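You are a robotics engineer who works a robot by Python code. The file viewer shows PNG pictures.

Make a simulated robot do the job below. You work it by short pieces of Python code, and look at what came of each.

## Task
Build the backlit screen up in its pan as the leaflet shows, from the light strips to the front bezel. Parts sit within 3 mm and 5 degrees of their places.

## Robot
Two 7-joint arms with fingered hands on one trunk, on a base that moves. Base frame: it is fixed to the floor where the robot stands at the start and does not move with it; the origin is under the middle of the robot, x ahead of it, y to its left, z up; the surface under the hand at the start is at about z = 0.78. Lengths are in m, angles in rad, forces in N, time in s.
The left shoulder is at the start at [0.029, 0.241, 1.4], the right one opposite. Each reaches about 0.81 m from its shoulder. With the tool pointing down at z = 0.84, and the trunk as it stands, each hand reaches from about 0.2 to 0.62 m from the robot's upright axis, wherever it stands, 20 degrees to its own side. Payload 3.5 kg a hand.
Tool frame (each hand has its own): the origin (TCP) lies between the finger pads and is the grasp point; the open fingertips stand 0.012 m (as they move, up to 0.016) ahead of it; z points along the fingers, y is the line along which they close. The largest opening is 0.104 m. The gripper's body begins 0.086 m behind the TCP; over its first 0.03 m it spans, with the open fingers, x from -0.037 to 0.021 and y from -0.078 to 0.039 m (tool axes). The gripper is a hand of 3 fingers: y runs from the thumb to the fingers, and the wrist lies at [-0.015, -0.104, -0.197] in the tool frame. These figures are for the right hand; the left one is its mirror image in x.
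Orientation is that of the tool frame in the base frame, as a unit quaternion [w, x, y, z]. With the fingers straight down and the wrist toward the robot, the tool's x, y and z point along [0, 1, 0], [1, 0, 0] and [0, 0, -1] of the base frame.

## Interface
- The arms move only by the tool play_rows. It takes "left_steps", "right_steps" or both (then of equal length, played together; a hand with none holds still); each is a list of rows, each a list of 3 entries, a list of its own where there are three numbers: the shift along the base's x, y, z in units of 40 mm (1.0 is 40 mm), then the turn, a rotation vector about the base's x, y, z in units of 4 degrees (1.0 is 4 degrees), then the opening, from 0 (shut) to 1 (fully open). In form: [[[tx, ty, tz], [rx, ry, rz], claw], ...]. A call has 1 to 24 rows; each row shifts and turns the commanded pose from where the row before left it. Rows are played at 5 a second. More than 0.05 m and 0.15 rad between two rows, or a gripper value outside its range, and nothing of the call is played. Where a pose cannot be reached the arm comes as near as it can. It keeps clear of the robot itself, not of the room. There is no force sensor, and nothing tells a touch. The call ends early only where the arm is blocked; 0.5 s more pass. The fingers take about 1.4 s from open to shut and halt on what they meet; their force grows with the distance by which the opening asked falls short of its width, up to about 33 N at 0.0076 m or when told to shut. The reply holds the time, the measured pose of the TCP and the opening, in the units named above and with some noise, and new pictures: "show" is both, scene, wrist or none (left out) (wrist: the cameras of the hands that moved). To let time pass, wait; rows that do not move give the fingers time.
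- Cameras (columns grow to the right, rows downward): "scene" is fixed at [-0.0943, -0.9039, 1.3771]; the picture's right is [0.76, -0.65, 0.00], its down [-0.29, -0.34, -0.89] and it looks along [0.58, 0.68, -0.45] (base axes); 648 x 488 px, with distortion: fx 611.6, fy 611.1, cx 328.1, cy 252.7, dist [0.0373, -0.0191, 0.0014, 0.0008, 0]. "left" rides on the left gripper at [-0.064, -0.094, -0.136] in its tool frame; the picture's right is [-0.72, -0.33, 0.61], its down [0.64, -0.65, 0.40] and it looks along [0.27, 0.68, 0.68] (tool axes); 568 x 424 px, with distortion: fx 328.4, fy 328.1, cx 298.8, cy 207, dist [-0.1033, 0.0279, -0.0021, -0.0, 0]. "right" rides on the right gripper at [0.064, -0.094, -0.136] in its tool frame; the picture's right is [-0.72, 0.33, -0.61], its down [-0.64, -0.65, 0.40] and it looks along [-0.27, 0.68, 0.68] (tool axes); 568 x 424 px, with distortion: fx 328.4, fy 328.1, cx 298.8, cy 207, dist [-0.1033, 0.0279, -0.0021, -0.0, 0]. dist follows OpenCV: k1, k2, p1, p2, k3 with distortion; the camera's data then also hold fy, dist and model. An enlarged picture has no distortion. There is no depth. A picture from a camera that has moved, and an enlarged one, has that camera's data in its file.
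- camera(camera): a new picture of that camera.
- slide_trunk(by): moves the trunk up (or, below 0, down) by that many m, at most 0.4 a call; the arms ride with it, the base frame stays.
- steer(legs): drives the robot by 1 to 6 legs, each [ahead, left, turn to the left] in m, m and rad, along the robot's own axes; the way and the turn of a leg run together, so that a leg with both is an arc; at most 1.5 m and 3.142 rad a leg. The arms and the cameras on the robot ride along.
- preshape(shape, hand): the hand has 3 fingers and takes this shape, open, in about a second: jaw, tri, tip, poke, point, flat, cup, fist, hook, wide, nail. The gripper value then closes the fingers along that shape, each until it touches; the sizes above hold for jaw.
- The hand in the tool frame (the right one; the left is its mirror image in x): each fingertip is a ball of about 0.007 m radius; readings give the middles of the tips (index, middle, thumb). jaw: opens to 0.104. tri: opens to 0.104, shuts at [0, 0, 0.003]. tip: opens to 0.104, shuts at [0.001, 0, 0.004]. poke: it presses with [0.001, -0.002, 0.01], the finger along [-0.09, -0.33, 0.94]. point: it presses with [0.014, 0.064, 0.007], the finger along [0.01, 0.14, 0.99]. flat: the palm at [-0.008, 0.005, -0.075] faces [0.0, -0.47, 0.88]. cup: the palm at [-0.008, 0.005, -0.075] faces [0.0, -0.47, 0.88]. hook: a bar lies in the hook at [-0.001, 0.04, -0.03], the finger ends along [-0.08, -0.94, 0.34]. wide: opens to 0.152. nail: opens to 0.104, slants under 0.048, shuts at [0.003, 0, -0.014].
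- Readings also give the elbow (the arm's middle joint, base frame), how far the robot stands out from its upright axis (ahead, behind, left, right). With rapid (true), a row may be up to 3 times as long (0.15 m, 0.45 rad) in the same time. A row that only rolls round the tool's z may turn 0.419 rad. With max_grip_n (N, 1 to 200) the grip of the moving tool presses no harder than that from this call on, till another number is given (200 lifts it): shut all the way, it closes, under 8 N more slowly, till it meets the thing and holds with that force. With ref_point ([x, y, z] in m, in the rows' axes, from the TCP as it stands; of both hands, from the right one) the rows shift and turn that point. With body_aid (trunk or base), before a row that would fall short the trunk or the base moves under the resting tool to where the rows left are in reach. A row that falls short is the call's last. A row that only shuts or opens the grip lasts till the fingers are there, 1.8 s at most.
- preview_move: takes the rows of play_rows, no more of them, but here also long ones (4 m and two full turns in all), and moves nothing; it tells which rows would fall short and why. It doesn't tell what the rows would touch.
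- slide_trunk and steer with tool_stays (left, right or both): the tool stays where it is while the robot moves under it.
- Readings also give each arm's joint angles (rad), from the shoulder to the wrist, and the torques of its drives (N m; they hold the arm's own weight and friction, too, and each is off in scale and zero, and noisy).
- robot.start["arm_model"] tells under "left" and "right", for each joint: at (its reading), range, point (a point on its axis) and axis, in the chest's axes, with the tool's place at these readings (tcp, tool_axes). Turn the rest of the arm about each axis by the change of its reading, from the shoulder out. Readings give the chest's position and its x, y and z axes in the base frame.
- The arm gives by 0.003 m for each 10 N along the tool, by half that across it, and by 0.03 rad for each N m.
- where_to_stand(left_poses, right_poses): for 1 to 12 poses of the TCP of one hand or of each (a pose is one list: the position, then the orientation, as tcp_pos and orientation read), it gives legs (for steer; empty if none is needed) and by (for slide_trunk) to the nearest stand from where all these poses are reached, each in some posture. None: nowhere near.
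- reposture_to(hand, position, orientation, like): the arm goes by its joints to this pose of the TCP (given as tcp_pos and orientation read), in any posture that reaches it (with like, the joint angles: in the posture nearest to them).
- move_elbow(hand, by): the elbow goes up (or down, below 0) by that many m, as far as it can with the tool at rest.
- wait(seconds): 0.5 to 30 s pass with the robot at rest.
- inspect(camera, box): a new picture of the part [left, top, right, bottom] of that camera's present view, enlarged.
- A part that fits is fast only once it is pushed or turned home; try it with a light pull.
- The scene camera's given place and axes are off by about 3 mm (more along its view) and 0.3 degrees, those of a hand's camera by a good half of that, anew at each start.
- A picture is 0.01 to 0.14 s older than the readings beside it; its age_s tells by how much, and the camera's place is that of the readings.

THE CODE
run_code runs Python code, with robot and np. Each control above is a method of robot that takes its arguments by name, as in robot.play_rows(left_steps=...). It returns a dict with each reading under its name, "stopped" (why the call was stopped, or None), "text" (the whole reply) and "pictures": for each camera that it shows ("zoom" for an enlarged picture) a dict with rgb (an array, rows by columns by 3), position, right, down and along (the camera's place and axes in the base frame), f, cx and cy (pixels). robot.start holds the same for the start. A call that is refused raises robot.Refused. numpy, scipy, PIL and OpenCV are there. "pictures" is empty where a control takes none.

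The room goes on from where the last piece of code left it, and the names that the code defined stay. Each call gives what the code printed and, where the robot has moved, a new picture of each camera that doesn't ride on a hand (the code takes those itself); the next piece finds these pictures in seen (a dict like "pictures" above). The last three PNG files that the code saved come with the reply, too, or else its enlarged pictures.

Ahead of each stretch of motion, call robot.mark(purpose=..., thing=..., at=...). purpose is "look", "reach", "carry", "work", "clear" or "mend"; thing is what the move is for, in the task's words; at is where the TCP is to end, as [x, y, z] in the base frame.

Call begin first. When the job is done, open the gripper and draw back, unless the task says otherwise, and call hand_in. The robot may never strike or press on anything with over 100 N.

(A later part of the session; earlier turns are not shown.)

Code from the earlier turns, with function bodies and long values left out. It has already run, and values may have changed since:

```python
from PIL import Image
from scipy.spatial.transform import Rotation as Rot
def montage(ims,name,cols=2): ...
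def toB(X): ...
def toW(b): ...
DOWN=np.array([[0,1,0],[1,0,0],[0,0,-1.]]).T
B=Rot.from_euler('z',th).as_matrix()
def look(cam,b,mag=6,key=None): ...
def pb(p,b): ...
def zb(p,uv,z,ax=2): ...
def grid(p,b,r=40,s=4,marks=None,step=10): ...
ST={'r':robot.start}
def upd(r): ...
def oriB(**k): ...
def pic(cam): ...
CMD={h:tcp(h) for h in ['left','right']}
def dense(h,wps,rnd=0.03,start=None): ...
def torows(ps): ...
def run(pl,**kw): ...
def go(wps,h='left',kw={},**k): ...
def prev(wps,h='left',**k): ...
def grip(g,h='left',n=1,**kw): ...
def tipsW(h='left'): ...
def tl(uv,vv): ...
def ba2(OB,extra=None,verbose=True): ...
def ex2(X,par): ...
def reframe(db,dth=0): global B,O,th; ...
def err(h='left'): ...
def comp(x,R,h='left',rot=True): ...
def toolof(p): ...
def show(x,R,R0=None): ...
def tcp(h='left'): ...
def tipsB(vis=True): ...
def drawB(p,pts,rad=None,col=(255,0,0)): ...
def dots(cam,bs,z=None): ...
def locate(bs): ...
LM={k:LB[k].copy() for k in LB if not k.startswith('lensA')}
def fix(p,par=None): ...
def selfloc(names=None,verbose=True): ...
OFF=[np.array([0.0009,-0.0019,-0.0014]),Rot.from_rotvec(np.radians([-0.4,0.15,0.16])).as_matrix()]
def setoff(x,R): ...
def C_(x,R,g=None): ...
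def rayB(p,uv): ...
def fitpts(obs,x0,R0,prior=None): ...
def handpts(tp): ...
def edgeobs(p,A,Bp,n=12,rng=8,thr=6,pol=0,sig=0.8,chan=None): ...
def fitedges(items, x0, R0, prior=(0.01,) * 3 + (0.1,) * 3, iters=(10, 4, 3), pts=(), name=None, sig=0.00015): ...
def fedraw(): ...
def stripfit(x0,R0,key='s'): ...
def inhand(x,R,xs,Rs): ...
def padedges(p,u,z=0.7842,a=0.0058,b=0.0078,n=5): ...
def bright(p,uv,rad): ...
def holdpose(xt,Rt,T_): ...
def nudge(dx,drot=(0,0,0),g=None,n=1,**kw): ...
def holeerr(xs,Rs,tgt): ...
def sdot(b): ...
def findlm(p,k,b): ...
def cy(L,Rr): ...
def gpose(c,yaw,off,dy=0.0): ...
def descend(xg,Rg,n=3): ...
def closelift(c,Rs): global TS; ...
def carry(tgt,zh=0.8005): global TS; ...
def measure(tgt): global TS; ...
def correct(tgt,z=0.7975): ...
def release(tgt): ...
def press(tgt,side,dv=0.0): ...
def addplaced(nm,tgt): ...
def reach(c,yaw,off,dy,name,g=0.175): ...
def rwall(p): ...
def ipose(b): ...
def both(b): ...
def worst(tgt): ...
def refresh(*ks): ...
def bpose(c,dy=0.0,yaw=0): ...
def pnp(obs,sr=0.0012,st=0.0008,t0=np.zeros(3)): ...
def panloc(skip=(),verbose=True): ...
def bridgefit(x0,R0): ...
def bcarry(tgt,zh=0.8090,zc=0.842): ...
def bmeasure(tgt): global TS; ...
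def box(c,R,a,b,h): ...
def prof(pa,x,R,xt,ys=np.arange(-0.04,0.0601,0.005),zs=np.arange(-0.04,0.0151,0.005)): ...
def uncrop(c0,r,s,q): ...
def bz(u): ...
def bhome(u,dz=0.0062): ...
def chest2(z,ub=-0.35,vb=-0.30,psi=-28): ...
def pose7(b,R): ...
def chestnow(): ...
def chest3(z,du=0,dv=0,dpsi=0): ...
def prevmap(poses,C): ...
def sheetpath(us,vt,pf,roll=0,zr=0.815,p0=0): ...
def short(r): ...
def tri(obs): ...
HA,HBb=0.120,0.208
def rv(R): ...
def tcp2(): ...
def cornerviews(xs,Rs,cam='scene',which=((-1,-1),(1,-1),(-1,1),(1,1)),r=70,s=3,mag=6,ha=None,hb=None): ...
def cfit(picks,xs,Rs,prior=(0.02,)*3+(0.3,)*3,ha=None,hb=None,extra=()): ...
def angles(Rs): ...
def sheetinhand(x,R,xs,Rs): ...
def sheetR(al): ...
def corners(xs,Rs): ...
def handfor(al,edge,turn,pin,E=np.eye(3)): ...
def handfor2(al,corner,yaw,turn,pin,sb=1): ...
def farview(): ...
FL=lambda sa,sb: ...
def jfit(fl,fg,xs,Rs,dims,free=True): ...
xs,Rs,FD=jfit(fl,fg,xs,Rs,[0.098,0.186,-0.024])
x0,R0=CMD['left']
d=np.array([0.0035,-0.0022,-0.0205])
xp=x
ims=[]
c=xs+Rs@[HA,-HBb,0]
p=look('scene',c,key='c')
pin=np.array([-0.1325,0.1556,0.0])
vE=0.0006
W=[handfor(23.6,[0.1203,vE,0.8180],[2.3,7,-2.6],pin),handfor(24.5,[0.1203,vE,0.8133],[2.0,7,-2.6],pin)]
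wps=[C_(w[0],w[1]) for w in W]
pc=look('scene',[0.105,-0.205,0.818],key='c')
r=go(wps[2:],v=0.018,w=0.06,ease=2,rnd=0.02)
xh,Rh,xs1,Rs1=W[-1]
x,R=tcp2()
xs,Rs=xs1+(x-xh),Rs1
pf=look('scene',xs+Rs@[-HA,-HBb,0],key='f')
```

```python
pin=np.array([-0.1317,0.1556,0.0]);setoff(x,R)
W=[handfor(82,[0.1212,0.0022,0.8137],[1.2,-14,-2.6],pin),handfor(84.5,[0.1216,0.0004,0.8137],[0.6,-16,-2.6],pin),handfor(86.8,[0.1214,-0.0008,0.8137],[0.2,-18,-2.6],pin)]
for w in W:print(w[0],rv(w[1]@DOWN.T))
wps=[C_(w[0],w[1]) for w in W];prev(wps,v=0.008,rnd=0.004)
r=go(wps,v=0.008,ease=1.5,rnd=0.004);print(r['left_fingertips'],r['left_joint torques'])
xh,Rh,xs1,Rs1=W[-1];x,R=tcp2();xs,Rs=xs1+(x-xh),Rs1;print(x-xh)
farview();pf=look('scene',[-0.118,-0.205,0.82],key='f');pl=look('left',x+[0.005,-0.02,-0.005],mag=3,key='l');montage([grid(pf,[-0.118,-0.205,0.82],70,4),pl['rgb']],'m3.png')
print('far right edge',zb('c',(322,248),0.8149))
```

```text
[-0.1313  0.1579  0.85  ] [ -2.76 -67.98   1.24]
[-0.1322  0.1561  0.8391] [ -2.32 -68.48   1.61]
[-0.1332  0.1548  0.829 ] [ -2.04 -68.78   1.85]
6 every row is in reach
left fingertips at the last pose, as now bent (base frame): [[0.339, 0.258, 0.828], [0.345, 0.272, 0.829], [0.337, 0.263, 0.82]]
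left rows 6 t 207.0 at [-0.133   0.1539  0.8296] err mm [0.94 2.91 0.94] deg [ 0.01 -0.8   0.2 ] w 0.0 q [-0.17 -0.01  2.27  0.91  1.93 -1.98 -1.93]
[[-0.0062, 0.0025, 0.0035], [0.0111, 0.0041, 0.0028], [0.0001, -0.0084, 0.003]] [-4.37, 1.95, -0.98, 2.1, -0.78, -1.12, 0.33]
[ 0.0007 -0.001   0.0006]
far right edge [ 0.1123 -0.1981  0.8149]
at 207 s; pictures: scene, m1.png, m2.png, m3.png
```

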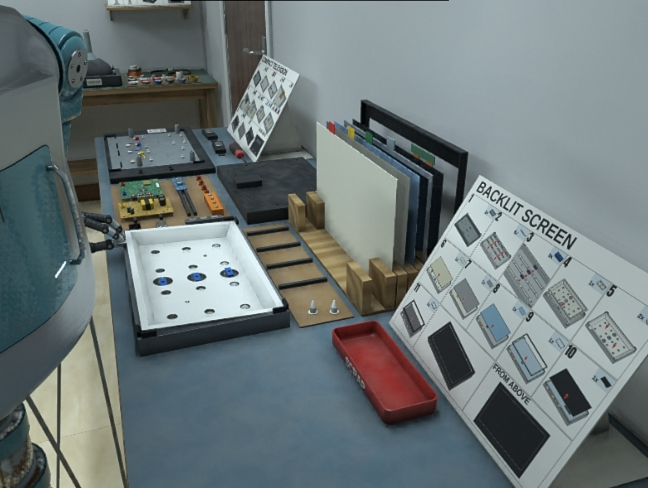

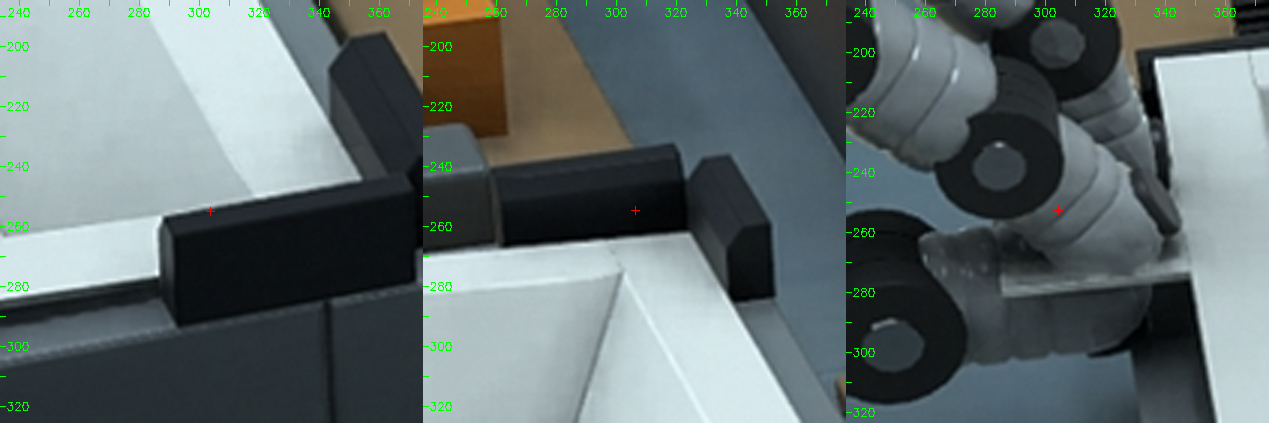

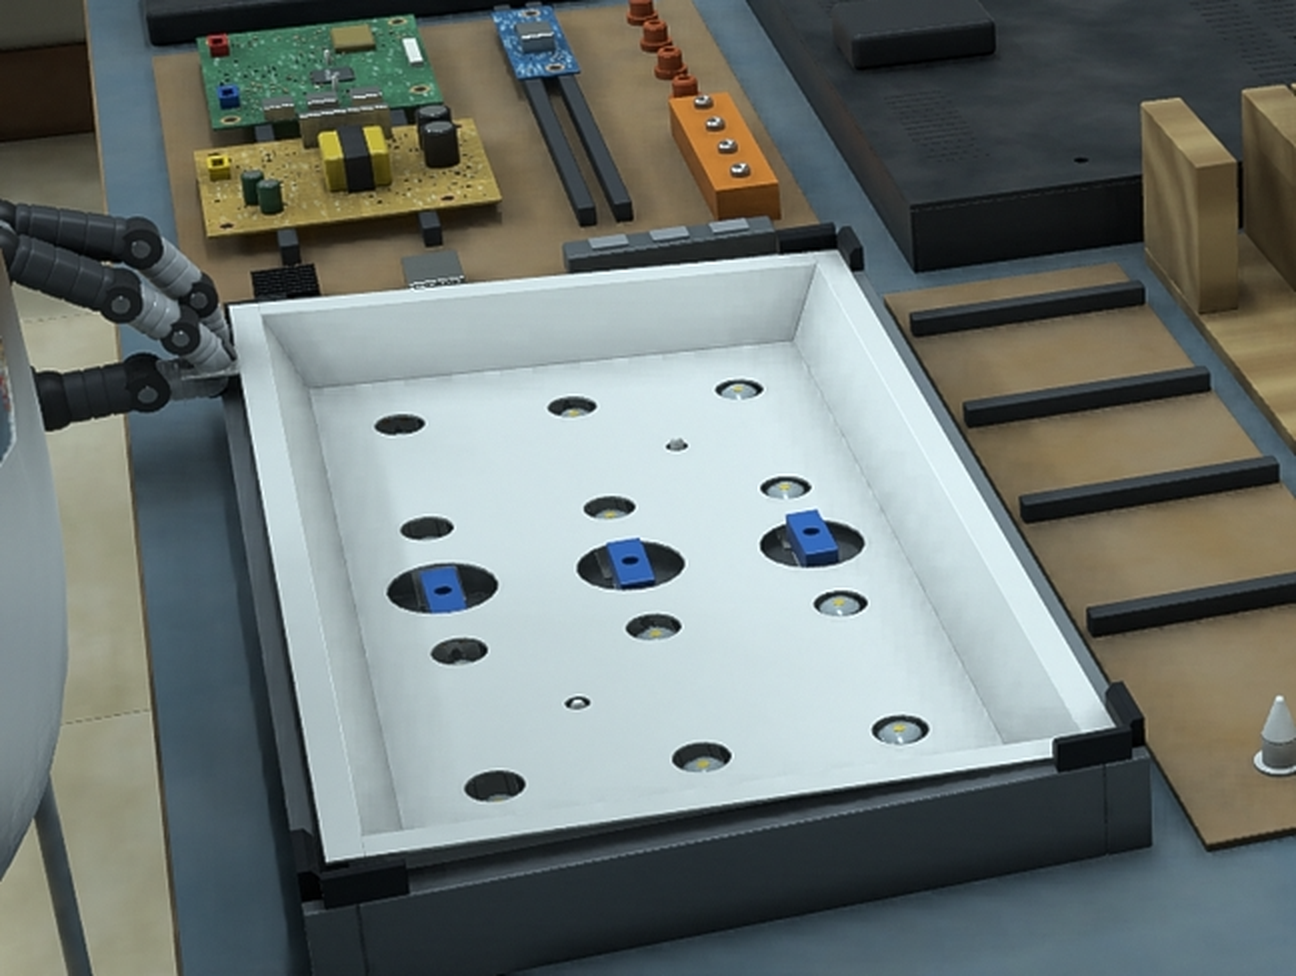

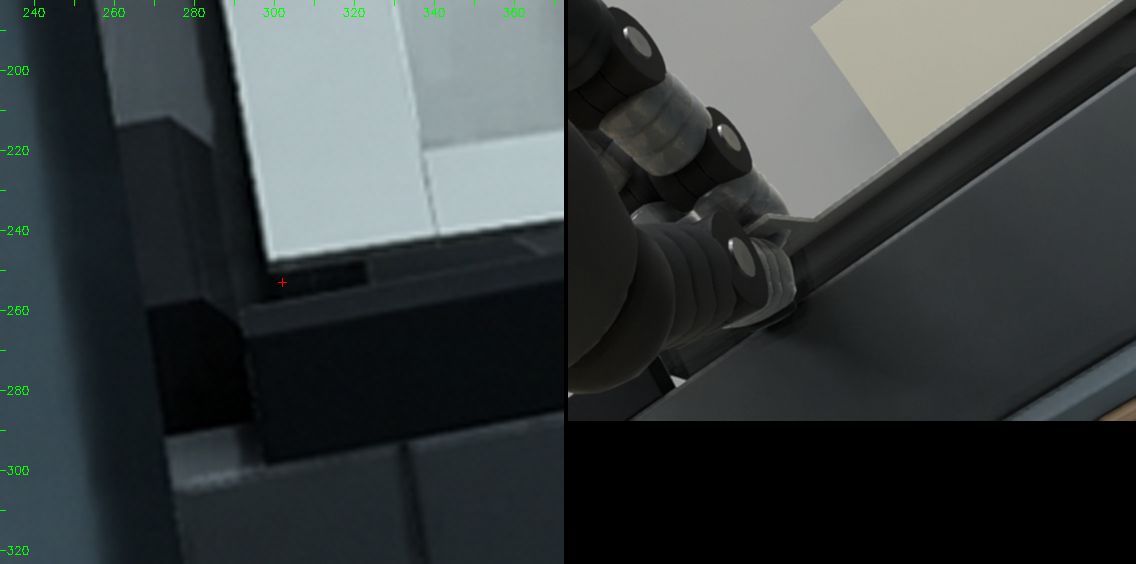

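```python
x0,R0=CMD['left']
wps=[(x0+[-0.0018,0.0003,-0.003],R0),(x0+[-0.0022,0.0005,-0.0118],R0)];prev(wps+[(x0+[-0.03,0,-0.012],R0)],v=0.008)
r=go(wps,n=4,ease=1,rnd=0.001);print(r['left_fingertips'],r['left_joint torques']);x,R=tcp2()
farview();pf=look('scene',[-0.118,-0.205,0.82],key='f');pl=look('left',x+[0.005,-0.02,-0.005],mag=3,key='l');montage([grid(pf,[-0.118,-0.205,0.82],70,4),pl['rgb']],'m3.png')
```

```text
7 every row is in reach
left fingertips at the last pose, as now bent (base frame): [[0.311, 0.267, 0.817], [0.317, 0.283, 0.818], [0.309, 0.274, 0.807]]
left rows 4 t 208.1 at [-0.134   0.1524  0.8255] err mm [2.19 0.96 8.67] deg [ 0.3  -1.48  0.13] w 0.0 q [-0.22 -0.01  2.16  0.84  2.02 -1.96 -2.  ]
[[-0.0062, 0.0055, 0.0042], [0.0124, 0.0084, 0.0042], [0.0002, -0.0032, 0.0016]] [-6.42, -2.97, -0.22, -1.18, -3.93, 1.91, -0.25]
at 208 s; pictures: scene, m1.png, m2.png, m3.png
```

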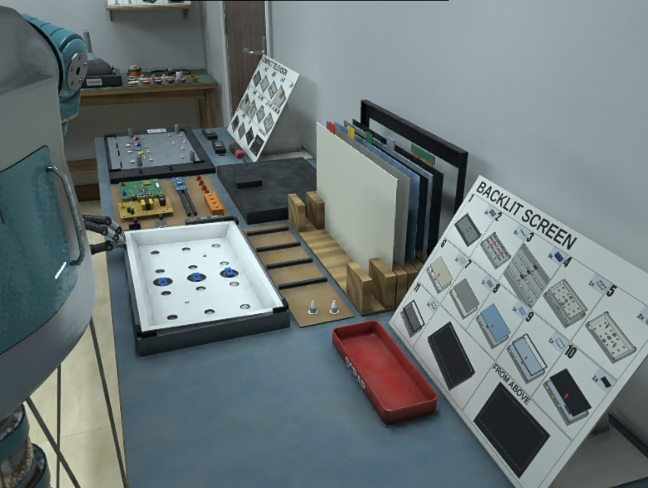

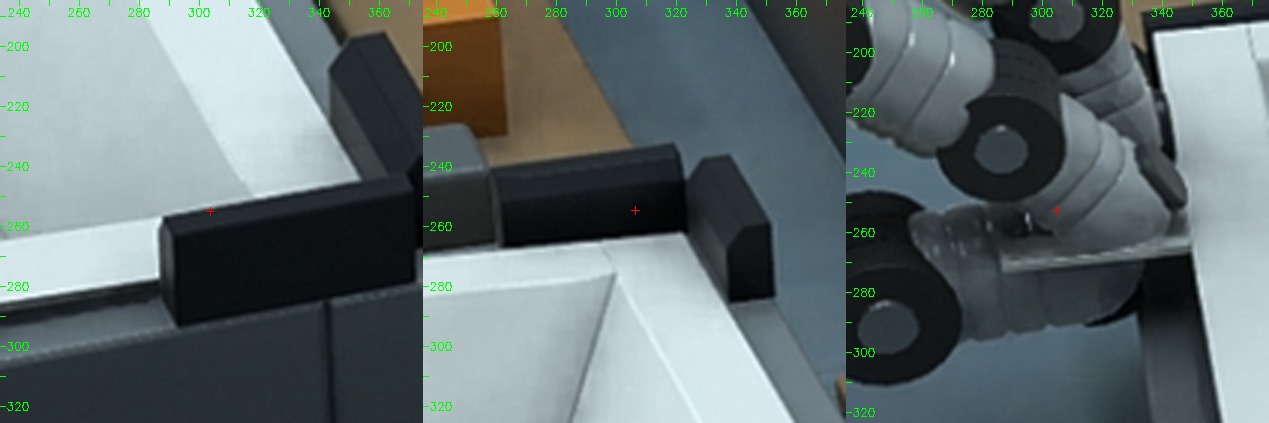

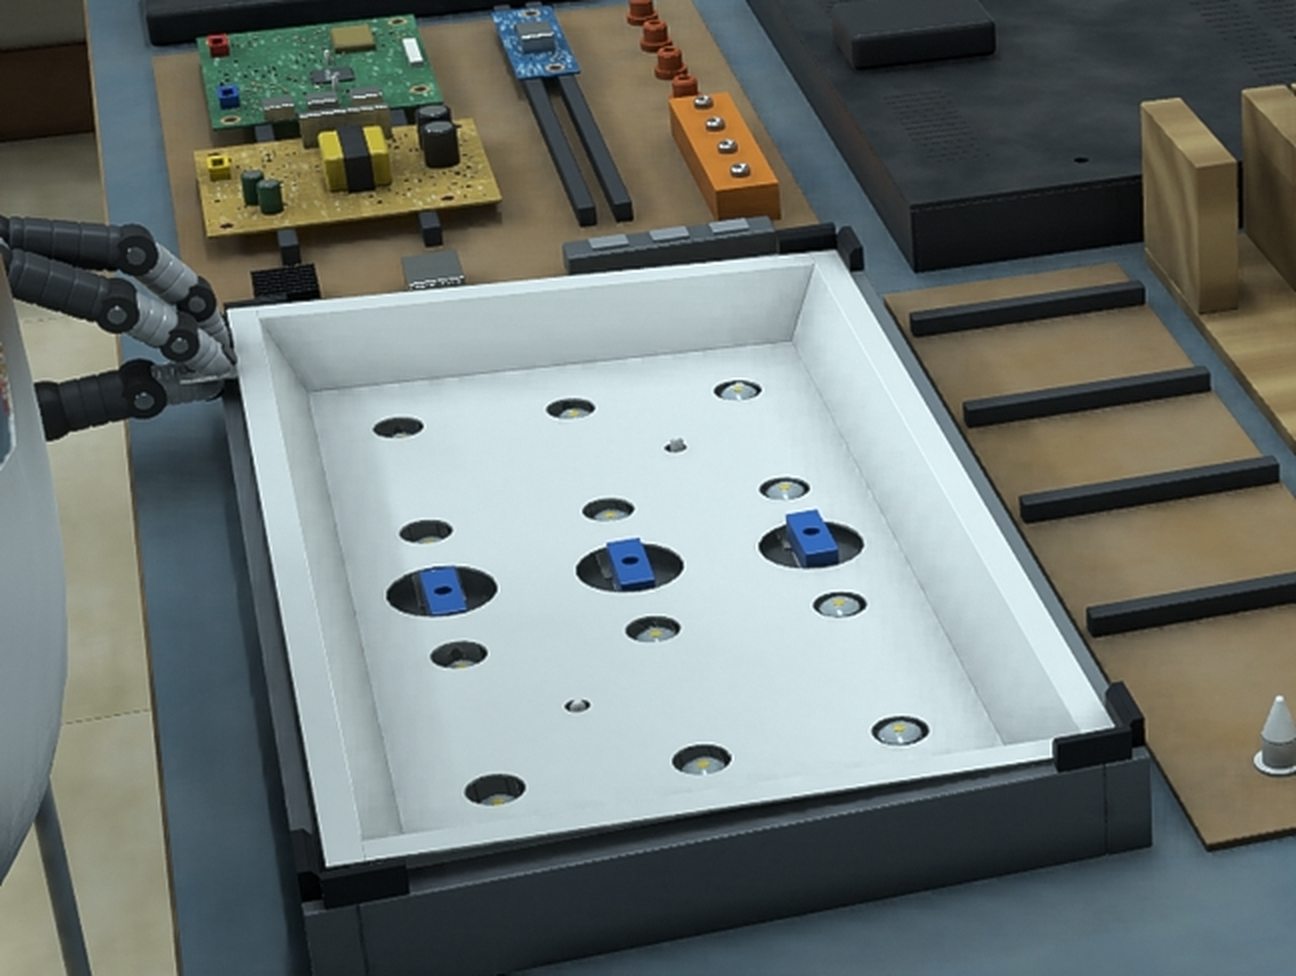

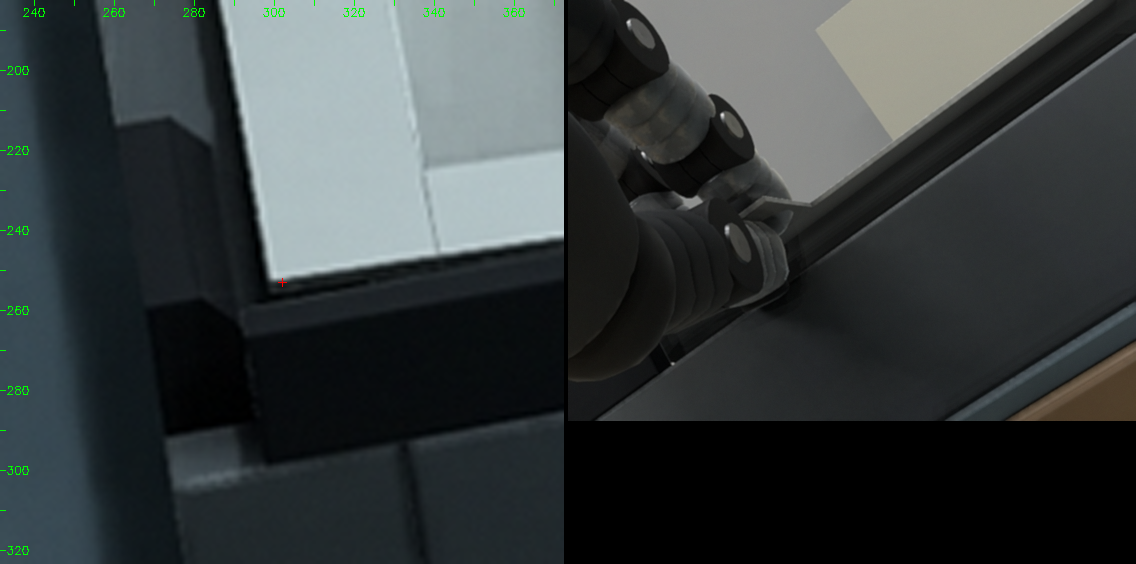

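```python
x0,R0=CMD['left']
r=go([(x0+[0,0,0.0085],R0)],n=2,ease=1);print(r['left_fingertips'],r['left_joint torques']);x,R=tcp2()
pe=look('scene',x,key='e');mk=[pb(pe,[u,v,z]) for u,v,z in[(-0.1262,0.14,0.8137),(-0.1262,0.15,0.8137),(-0.1262,0.16,0.8137),(-0.1262,0.15,0.8037)]]
pl=look('left',x+[0.005,-0.004,-0.01],mag=6,key='l');ml=[pb(pl,[u,v,z]) for u,v,z in[(-0.1262,0.13,0.8137),(-0.1262,0.14,0.8137),(-0.1262,0.15,0.8137),(-0.1262,0.16,0.8137)]]
montage([grid(pe,x+[0.003,0,-0.008],45,7,marks=mk),grid(pl,x+[0.005,-0.004,-0.01],150,2,marks=ml,step=20)],'m1.png')
```

```text
left rows 2 t 209.0 at [-0.1341  0.1517  0.8258] err mm [2.   0.26 0.48] deg [-0.09 -0.71  0.15] w 0.0 q [-0.2  -0.03  2.2   0.89  1.99 -1.96 -1.96]
[[-0.006, 0.0041, 0.0046], [0.0134, 0.0064, 0.0039], [-0.0005, -0.0055, 0.0023]] [-5.65, 2.17, 0.37, 2.41, -0.51, 0.03, 0.08]
at 209 s; pictures: scene, m1.png
```

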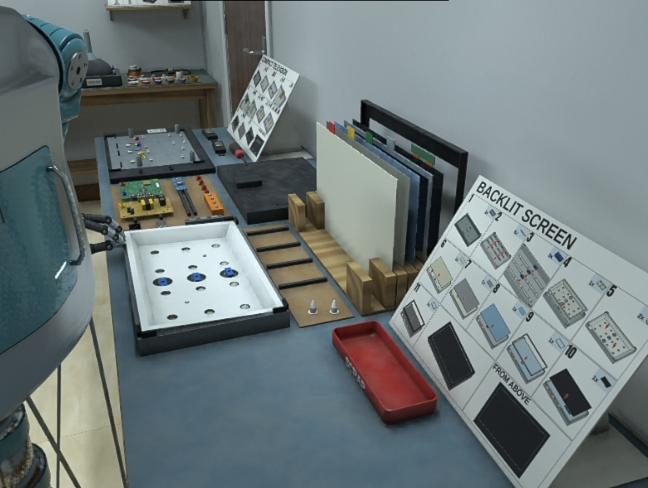

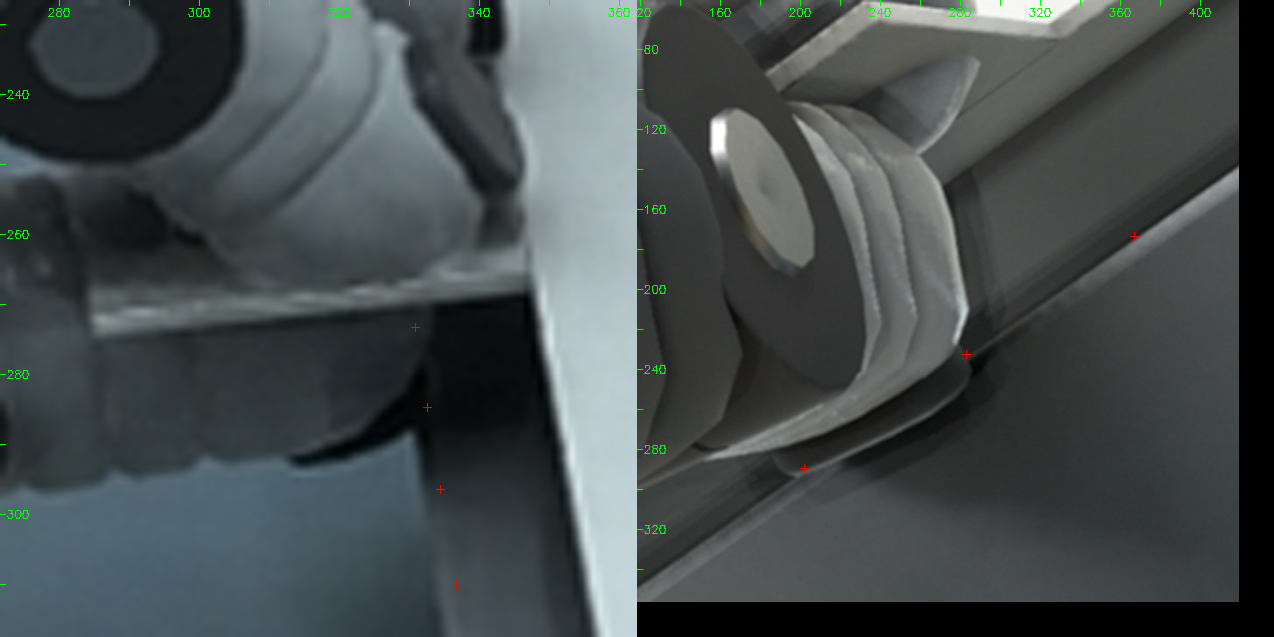

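```python
x0,R0=CMD['left'];R1=Rot.from_rotvec(np.radians([0,4,0])).as_matrix()@R0
pp=R0@[0,0,0.0035]-R1@[0,0,0.0035]
wps=[(x0+pp+[-0.0021,0.0008,0.0005],R1),(x0+pp+[-0.0021,0.001,-0.004],R1),(x0+pp+[-0.0018,0.001,-0.0085],R1)]
r=run({'left':[(x0,R0,0.0)]+[(w[0],w[1],0.0) for w in wps]});print(r['left_fingertips'],r['left_joint torques']);x,R=tcp2()
farview();pf=look('scene',[-0.118,-0.205,0.82],key='f');pl=look('left',x+[0.005,-0.02,-0.005],mag=3,key='l');montage([grid(pf,[-0.118,-0.205,0.82],70,4),pl['rgb']],'m3.png')
```

```text
left rows 3 t 210.0 at [-0.1335  0.152   0.8166] err mm [ 4.39 -0.47 -0.49] deg [-0.26 -1.32  0.22] w 0.0 q [-0.19 -0.03  2.22  0.91  1.92 -1.94 -1.96]
[[-0.006, 0.0041, 0.0046], [0.0134, 0.0064, 0.0039], [-0.0008, -0.0076, 0.0031]] [-6.74, 2.24, 0.59, 2.35, -0.65, -0.07, 0.07]
at 210 s; pictures: scene, m1.png, m2.png, m3.png
```

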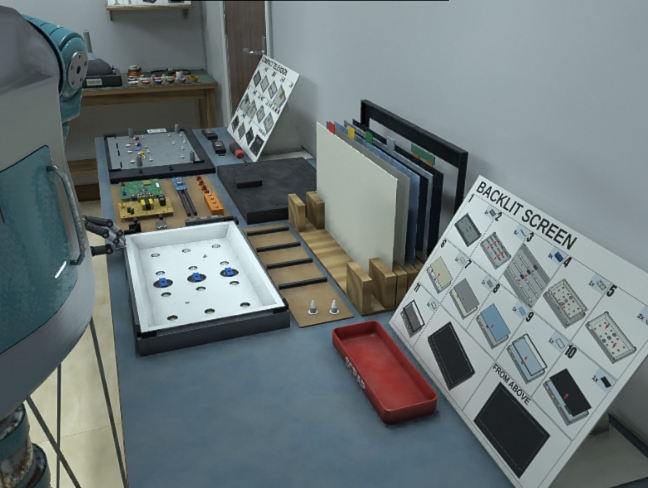

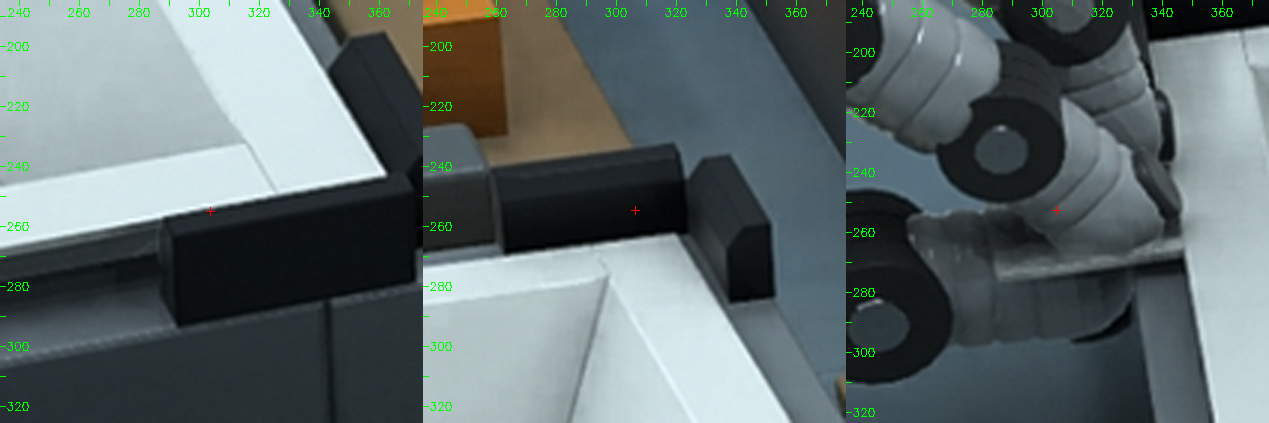

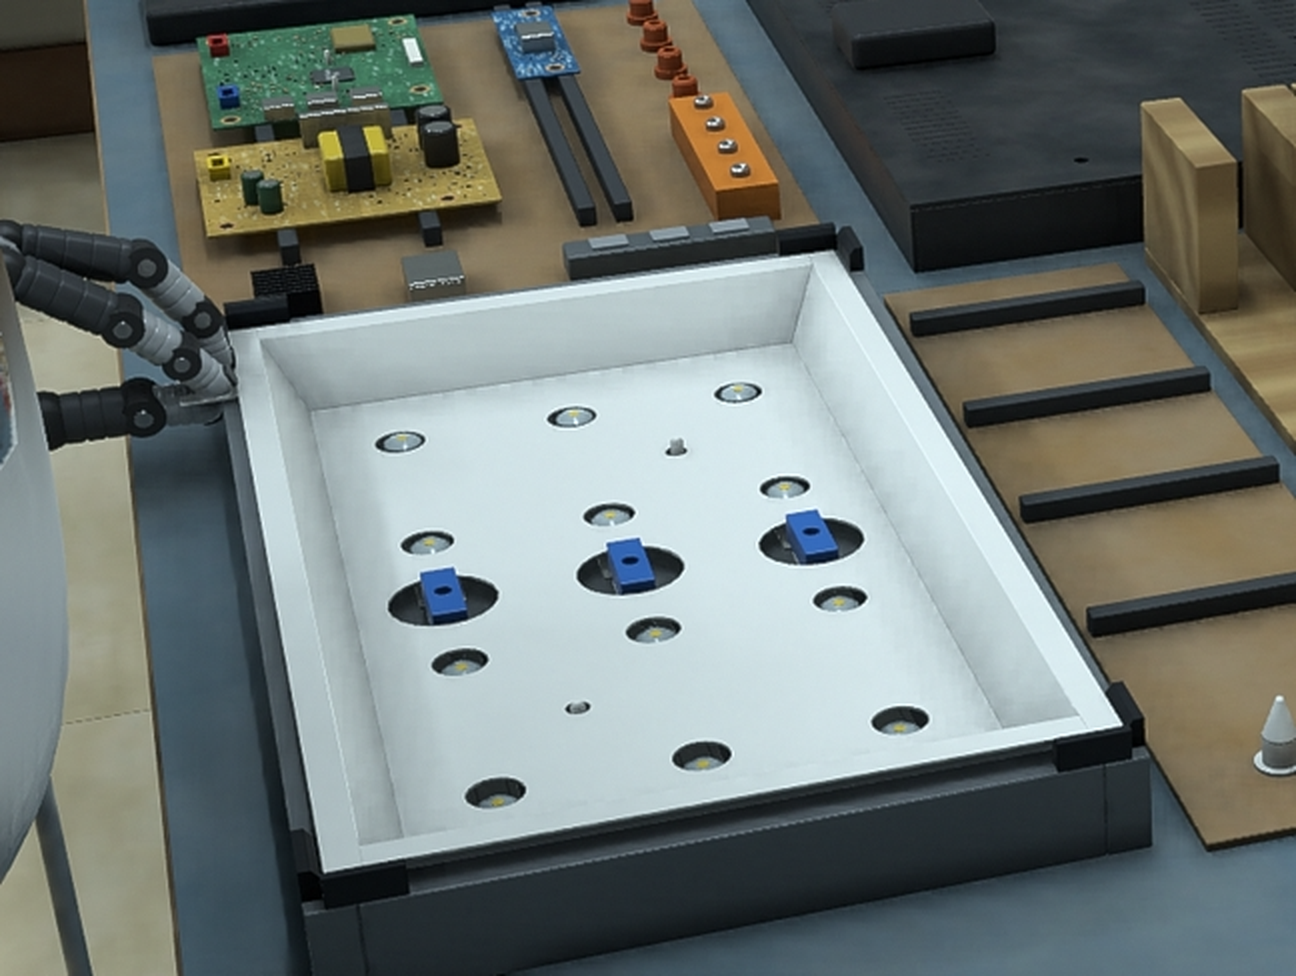

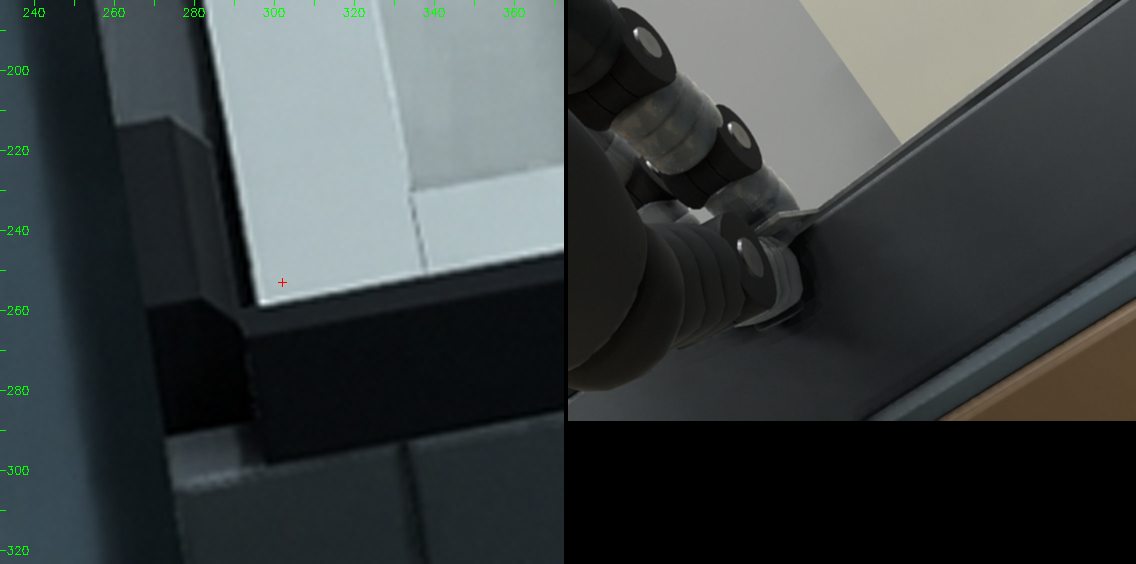

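```python
print('near right corner',zb('f',(296,259),0.8245),zb('f',(296,259),0.8225),'guide',zb('f',(292,259),0.8235),zb('f',(298,298.5),0.8137))
x0,R0=CMD['left']
r=go([(x0+[0.0005,0.0032,-0.0008],R0)],n=2,ease=1);print(r['left_fingertips'],r['left_joint torques']);x,R=tcp2()
farview();pf=look('scene',[-0.118,-0.205,0.82],key='f');pl=look('left',x+[0.005,-0.02,-0.005],mag=3,key='l');montage([grid(pf,[-0.118,-0.205,0.82],70,4),pl['rgb']],'m3.png')
```

```text
near right corner [-0.12   -0.2143  0.8245] [-0.1199 -0.2111  0.8225] guide [-0.121  -0.2124  0.8235] [-0.121  -0.2169  0.8137]
left rows 2 t 210.8 at [-0.1344  0.1547  0.8171] err mm [ 3.   -0.95  0.86] deg [-0.22 -1.29  0.18] w 0.0 q [-0.2  -0.02  2.22  0.9   1.92 -1.94 -1.96]
[[-0.006, 0.0041, 0.0046], [0.01, 0.006, 0.0041], [-0.0008, -0.0076, 0.0031]] [-6.37, 2.45, 0.89, 3.23, -0.27, 0.34, 0.08]
at 211 s; pictures: scene, m1.png, m2.png, m3.png
```

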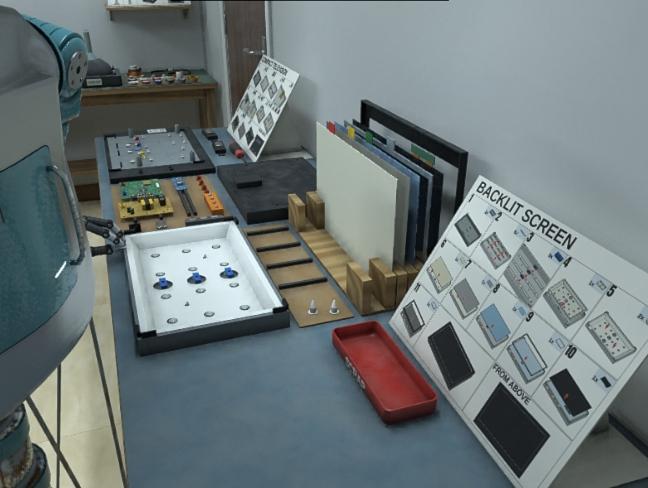

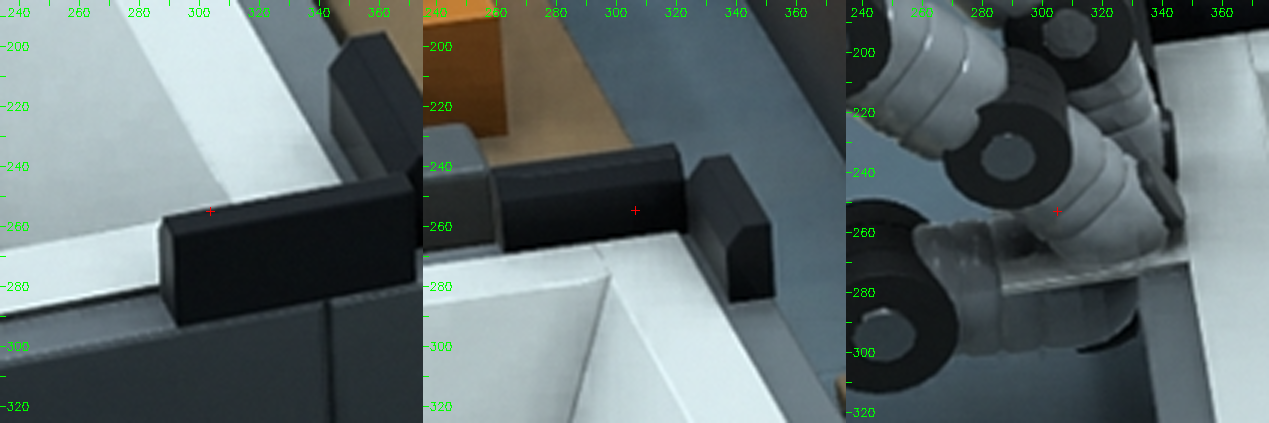

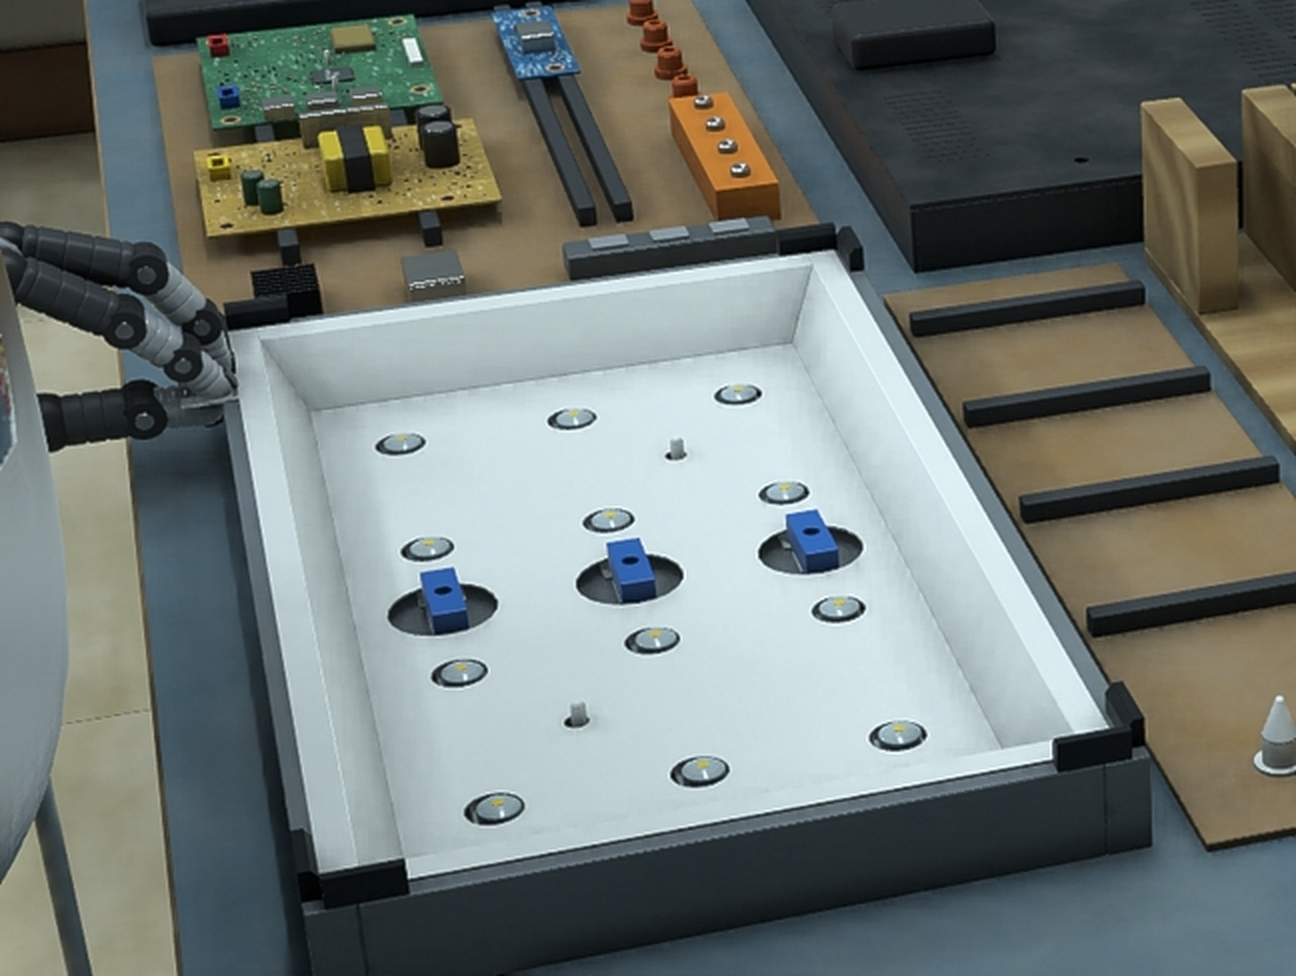

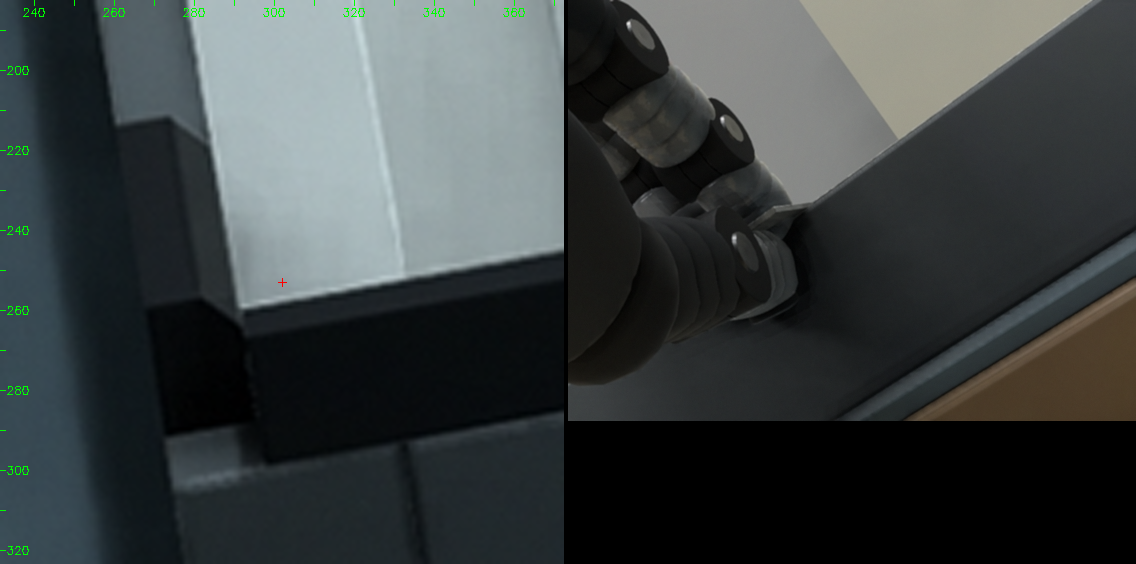

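```python
def chest3(z,du=0,dv=0,dpsi=0):
    r=ST['r'];xy=np.array(r['robot x, y, heading']);bow=0.0494+(1.33-z)*0.577;ah=0.0167+(1.33-z)*0.223
    Rz=Rot.from_euler('z',xy[2]+np.radians(dpsi)).as_matrix();return np.r_[xy[:2],0]+B@[du,dv,0]+Rz@[ah,0,z],Rz@Rot.from_euler('y',bow).as_matrix()
xr,Rr=CMD['left']
back=[(xr+[-0.022,0,0],Rr),(xr+[-0.02,0,0.05],Rr),([-0.06,0.155,0.93],oriB(pitch=40)),([0.08,0.12,0.93],oriB(pitch=10))]
def prevmap2(pre,poses,C):
    c0,R0=chestnow();c1,R1=C;T=R0@R1.T;ps=[(CMD['left'][0],CMD['left'][1],0.2)]+[(np.array(b,float),R,0.2) for b,R in pre]
    for b,R in poses:ps.append((toB(c0+T@(toW(b)-c1)),B.T@T@B@R,0.2))
    return robot.preview_move(left_steps=torows(ps))
print(short(prevmap2(back,[],chestnow())))
def postpath(y1,y2):
    a,b=oriB(yaw=y1),oriB(yaw=y2)
    return [([0.18,-0.189,0.85],a),([0.18,-0.189,0.797],a),([0.18,-0.189,0.85],a),([0.0324,0.092,0.85],a),([0.0324,0.092,0.80],a),([0.0324,0.092,0.85],a),([0.2165,-0.2,0.85],b),([0.2165,-0.2,0.797],b),([0.2,-0.2,0.85],b),([-0.0326,-0.092,0.85],b),([-0.0326,-0.092,0.80],b),([-0.0326,-0.092,0.85],b)]
for dv in(0,-0.06,-0.085):
    print(dv,[short(prevmap2(back,postpath(0,y),chest3(1.241,dv=dv))) for y in(0,-15,-30)],[short(prevmap2(back,sheetpath(u,v,66)[1:],chest3(1.241,dv=dv))) for u,v in[(0.327,0.108),(0.349,0.055)]])
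```

```text
ok
0 ['14:j4 at', '14:j4 at', '14:j4 at'] ['12:self', '9:j4 at']
-0.06 ['14:j4 at', 'ok', 'ok'] ['ok', '12:self']
-0.085 ['ok', 'ok', 'ok'] ['ok', 'ok']
at 211 s; pictures: scene
```

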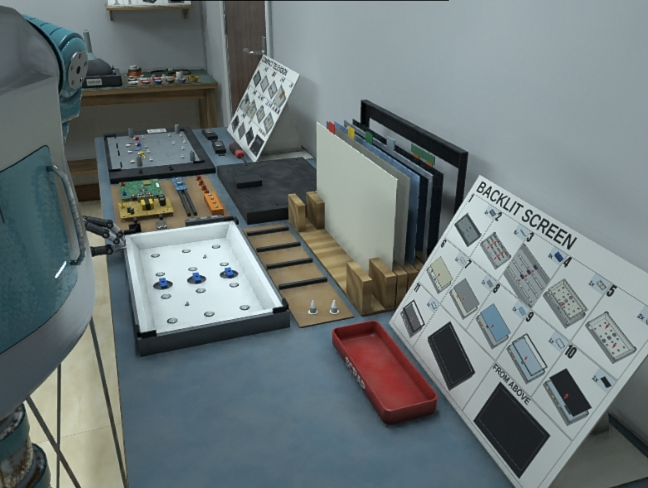

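```python
robot.mark(purpose='clear',thing='reflector',at=[float(t) for t in toW([0.08,0.10,0.92])])
r=grip(0.10)
wps=[(xr+[-0.024,0,0],Rr,0.10),(xr+[-0.022,0,0.05],Rr,0.12),(np.array([-0.06,0.15,0.915]),oriB(pitch=40),0.2),(np.array([0.08,0.10,0.915]),oriB(pitch=8),0.25)]
prev(wps,v=0.03,rnd=[0.006,0.02,0.05])
r=go(wps,v=0.03,w=0.12,rnd=[0.006,0.02,0.05])
robot.mark(purpose='reach',thing='post',at=[float(t) for t in toW([0.18,-0.189,0.80])])
def stepB(du,dv,dpsi=0,**kw):
    h=ST['r']['robot x, y, heading'][2];d=B@[du,dv,0];c,s=np.cos(h),np.sin(h);b0=np.array(ST['r']['robot x, y, heading']);o=tcp2()
    r=upd(robot.steer(legs=[[float(c*d[0]+s*d[1]),float(-s*d[0]+c*d[1]),float(np.radians(dpsi))]],**kw));n=tcp2()
    b1=np.array(r['robot x, y, heading']);print('base',toB(np.r_[b1[:2],0]),np.degrees(b1[2]-b0[2]).round(2),'tcp',n[0],rv(n[1]@DOWN.T))
    CMD['left']=(CMD['left'][0]+n[0]-o[0],n[1]@o[1].T@CMD['left'][1]);return r
r=stepB(0,-0.085)
pa=look('scene',[0.0,-0.02,0.81],mag=2.8,key='a');Image.fromarray(pa['rgb']).resize((1296,976),Image.LANCZOS).save('m2.png')
p=pic('left');Image.fromarray(p['rgb']).resize((1136,848),Image.LANCZOS).save('l.png')
LM0={k:v.copy() for k,v in LM.items()}
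for k in LM:
    d=sdot(LM[k]);print(k,None if d is None else ((d-LM[k])*1000).round(2))
```

```text
left rows 1 t 212.1 at [-0.1345  0.1549  0.8148] err mm [ 2.88 -0.72 -1.49] deg [-0.3   0.04  0.13] w 0.0092 q [-0.2  -0.03  2.22  0.92  1.91 -1.93 -1.96]
14 every row is in reach
left fingertips at the last pose, as now bent (base frame): [[0.531, 0.131, 0.912], [0.536, 0.146, 0.912], [0.508, 0.145, 0.909]]
left rows 13 t 215.1 at [0.0824 0.101  0.9121] err mm [ 2.36  0.95 -2.88] deg [0.25 0.29 0.5 ] w 0.0233 q [ 0.22  0.03  1.57  2.24  0.57 -1.81 -0.83]
STOPPED stopped in leg 1: the robot was blocked; the commanded pose is now the measured one
base [-0.3531 -0.3097  0.    ] 0.06 tcp [0.0819 0.0954 0.913 ] [ 0.21 -7.93  0.46]
farR_L [ 0.58 -0.79  0.  ]
farR_R [ 0.61 -0.76  0.  ]
midR_L [ 0.64 -0.8   0.  ]
midR_R [ 0.63 -0.81  0.  ]
nearR_L [ 0.87 -1.05  0.  ]
nearR_R [ 0.84 -1.17  0.  ]
farL_L [ 0.49 -0.78 -0.  ]
farL_R [ 0.54 -0.91  0.  ]
nearL_R [ 0.67 -1.08  0.  ]
midL_L [ 0.43 -1.2   0.  ]
midL_R [ 0.51 -1.11  0.  ]
at 218 s; pictures: scene, m2.png, l.png
```

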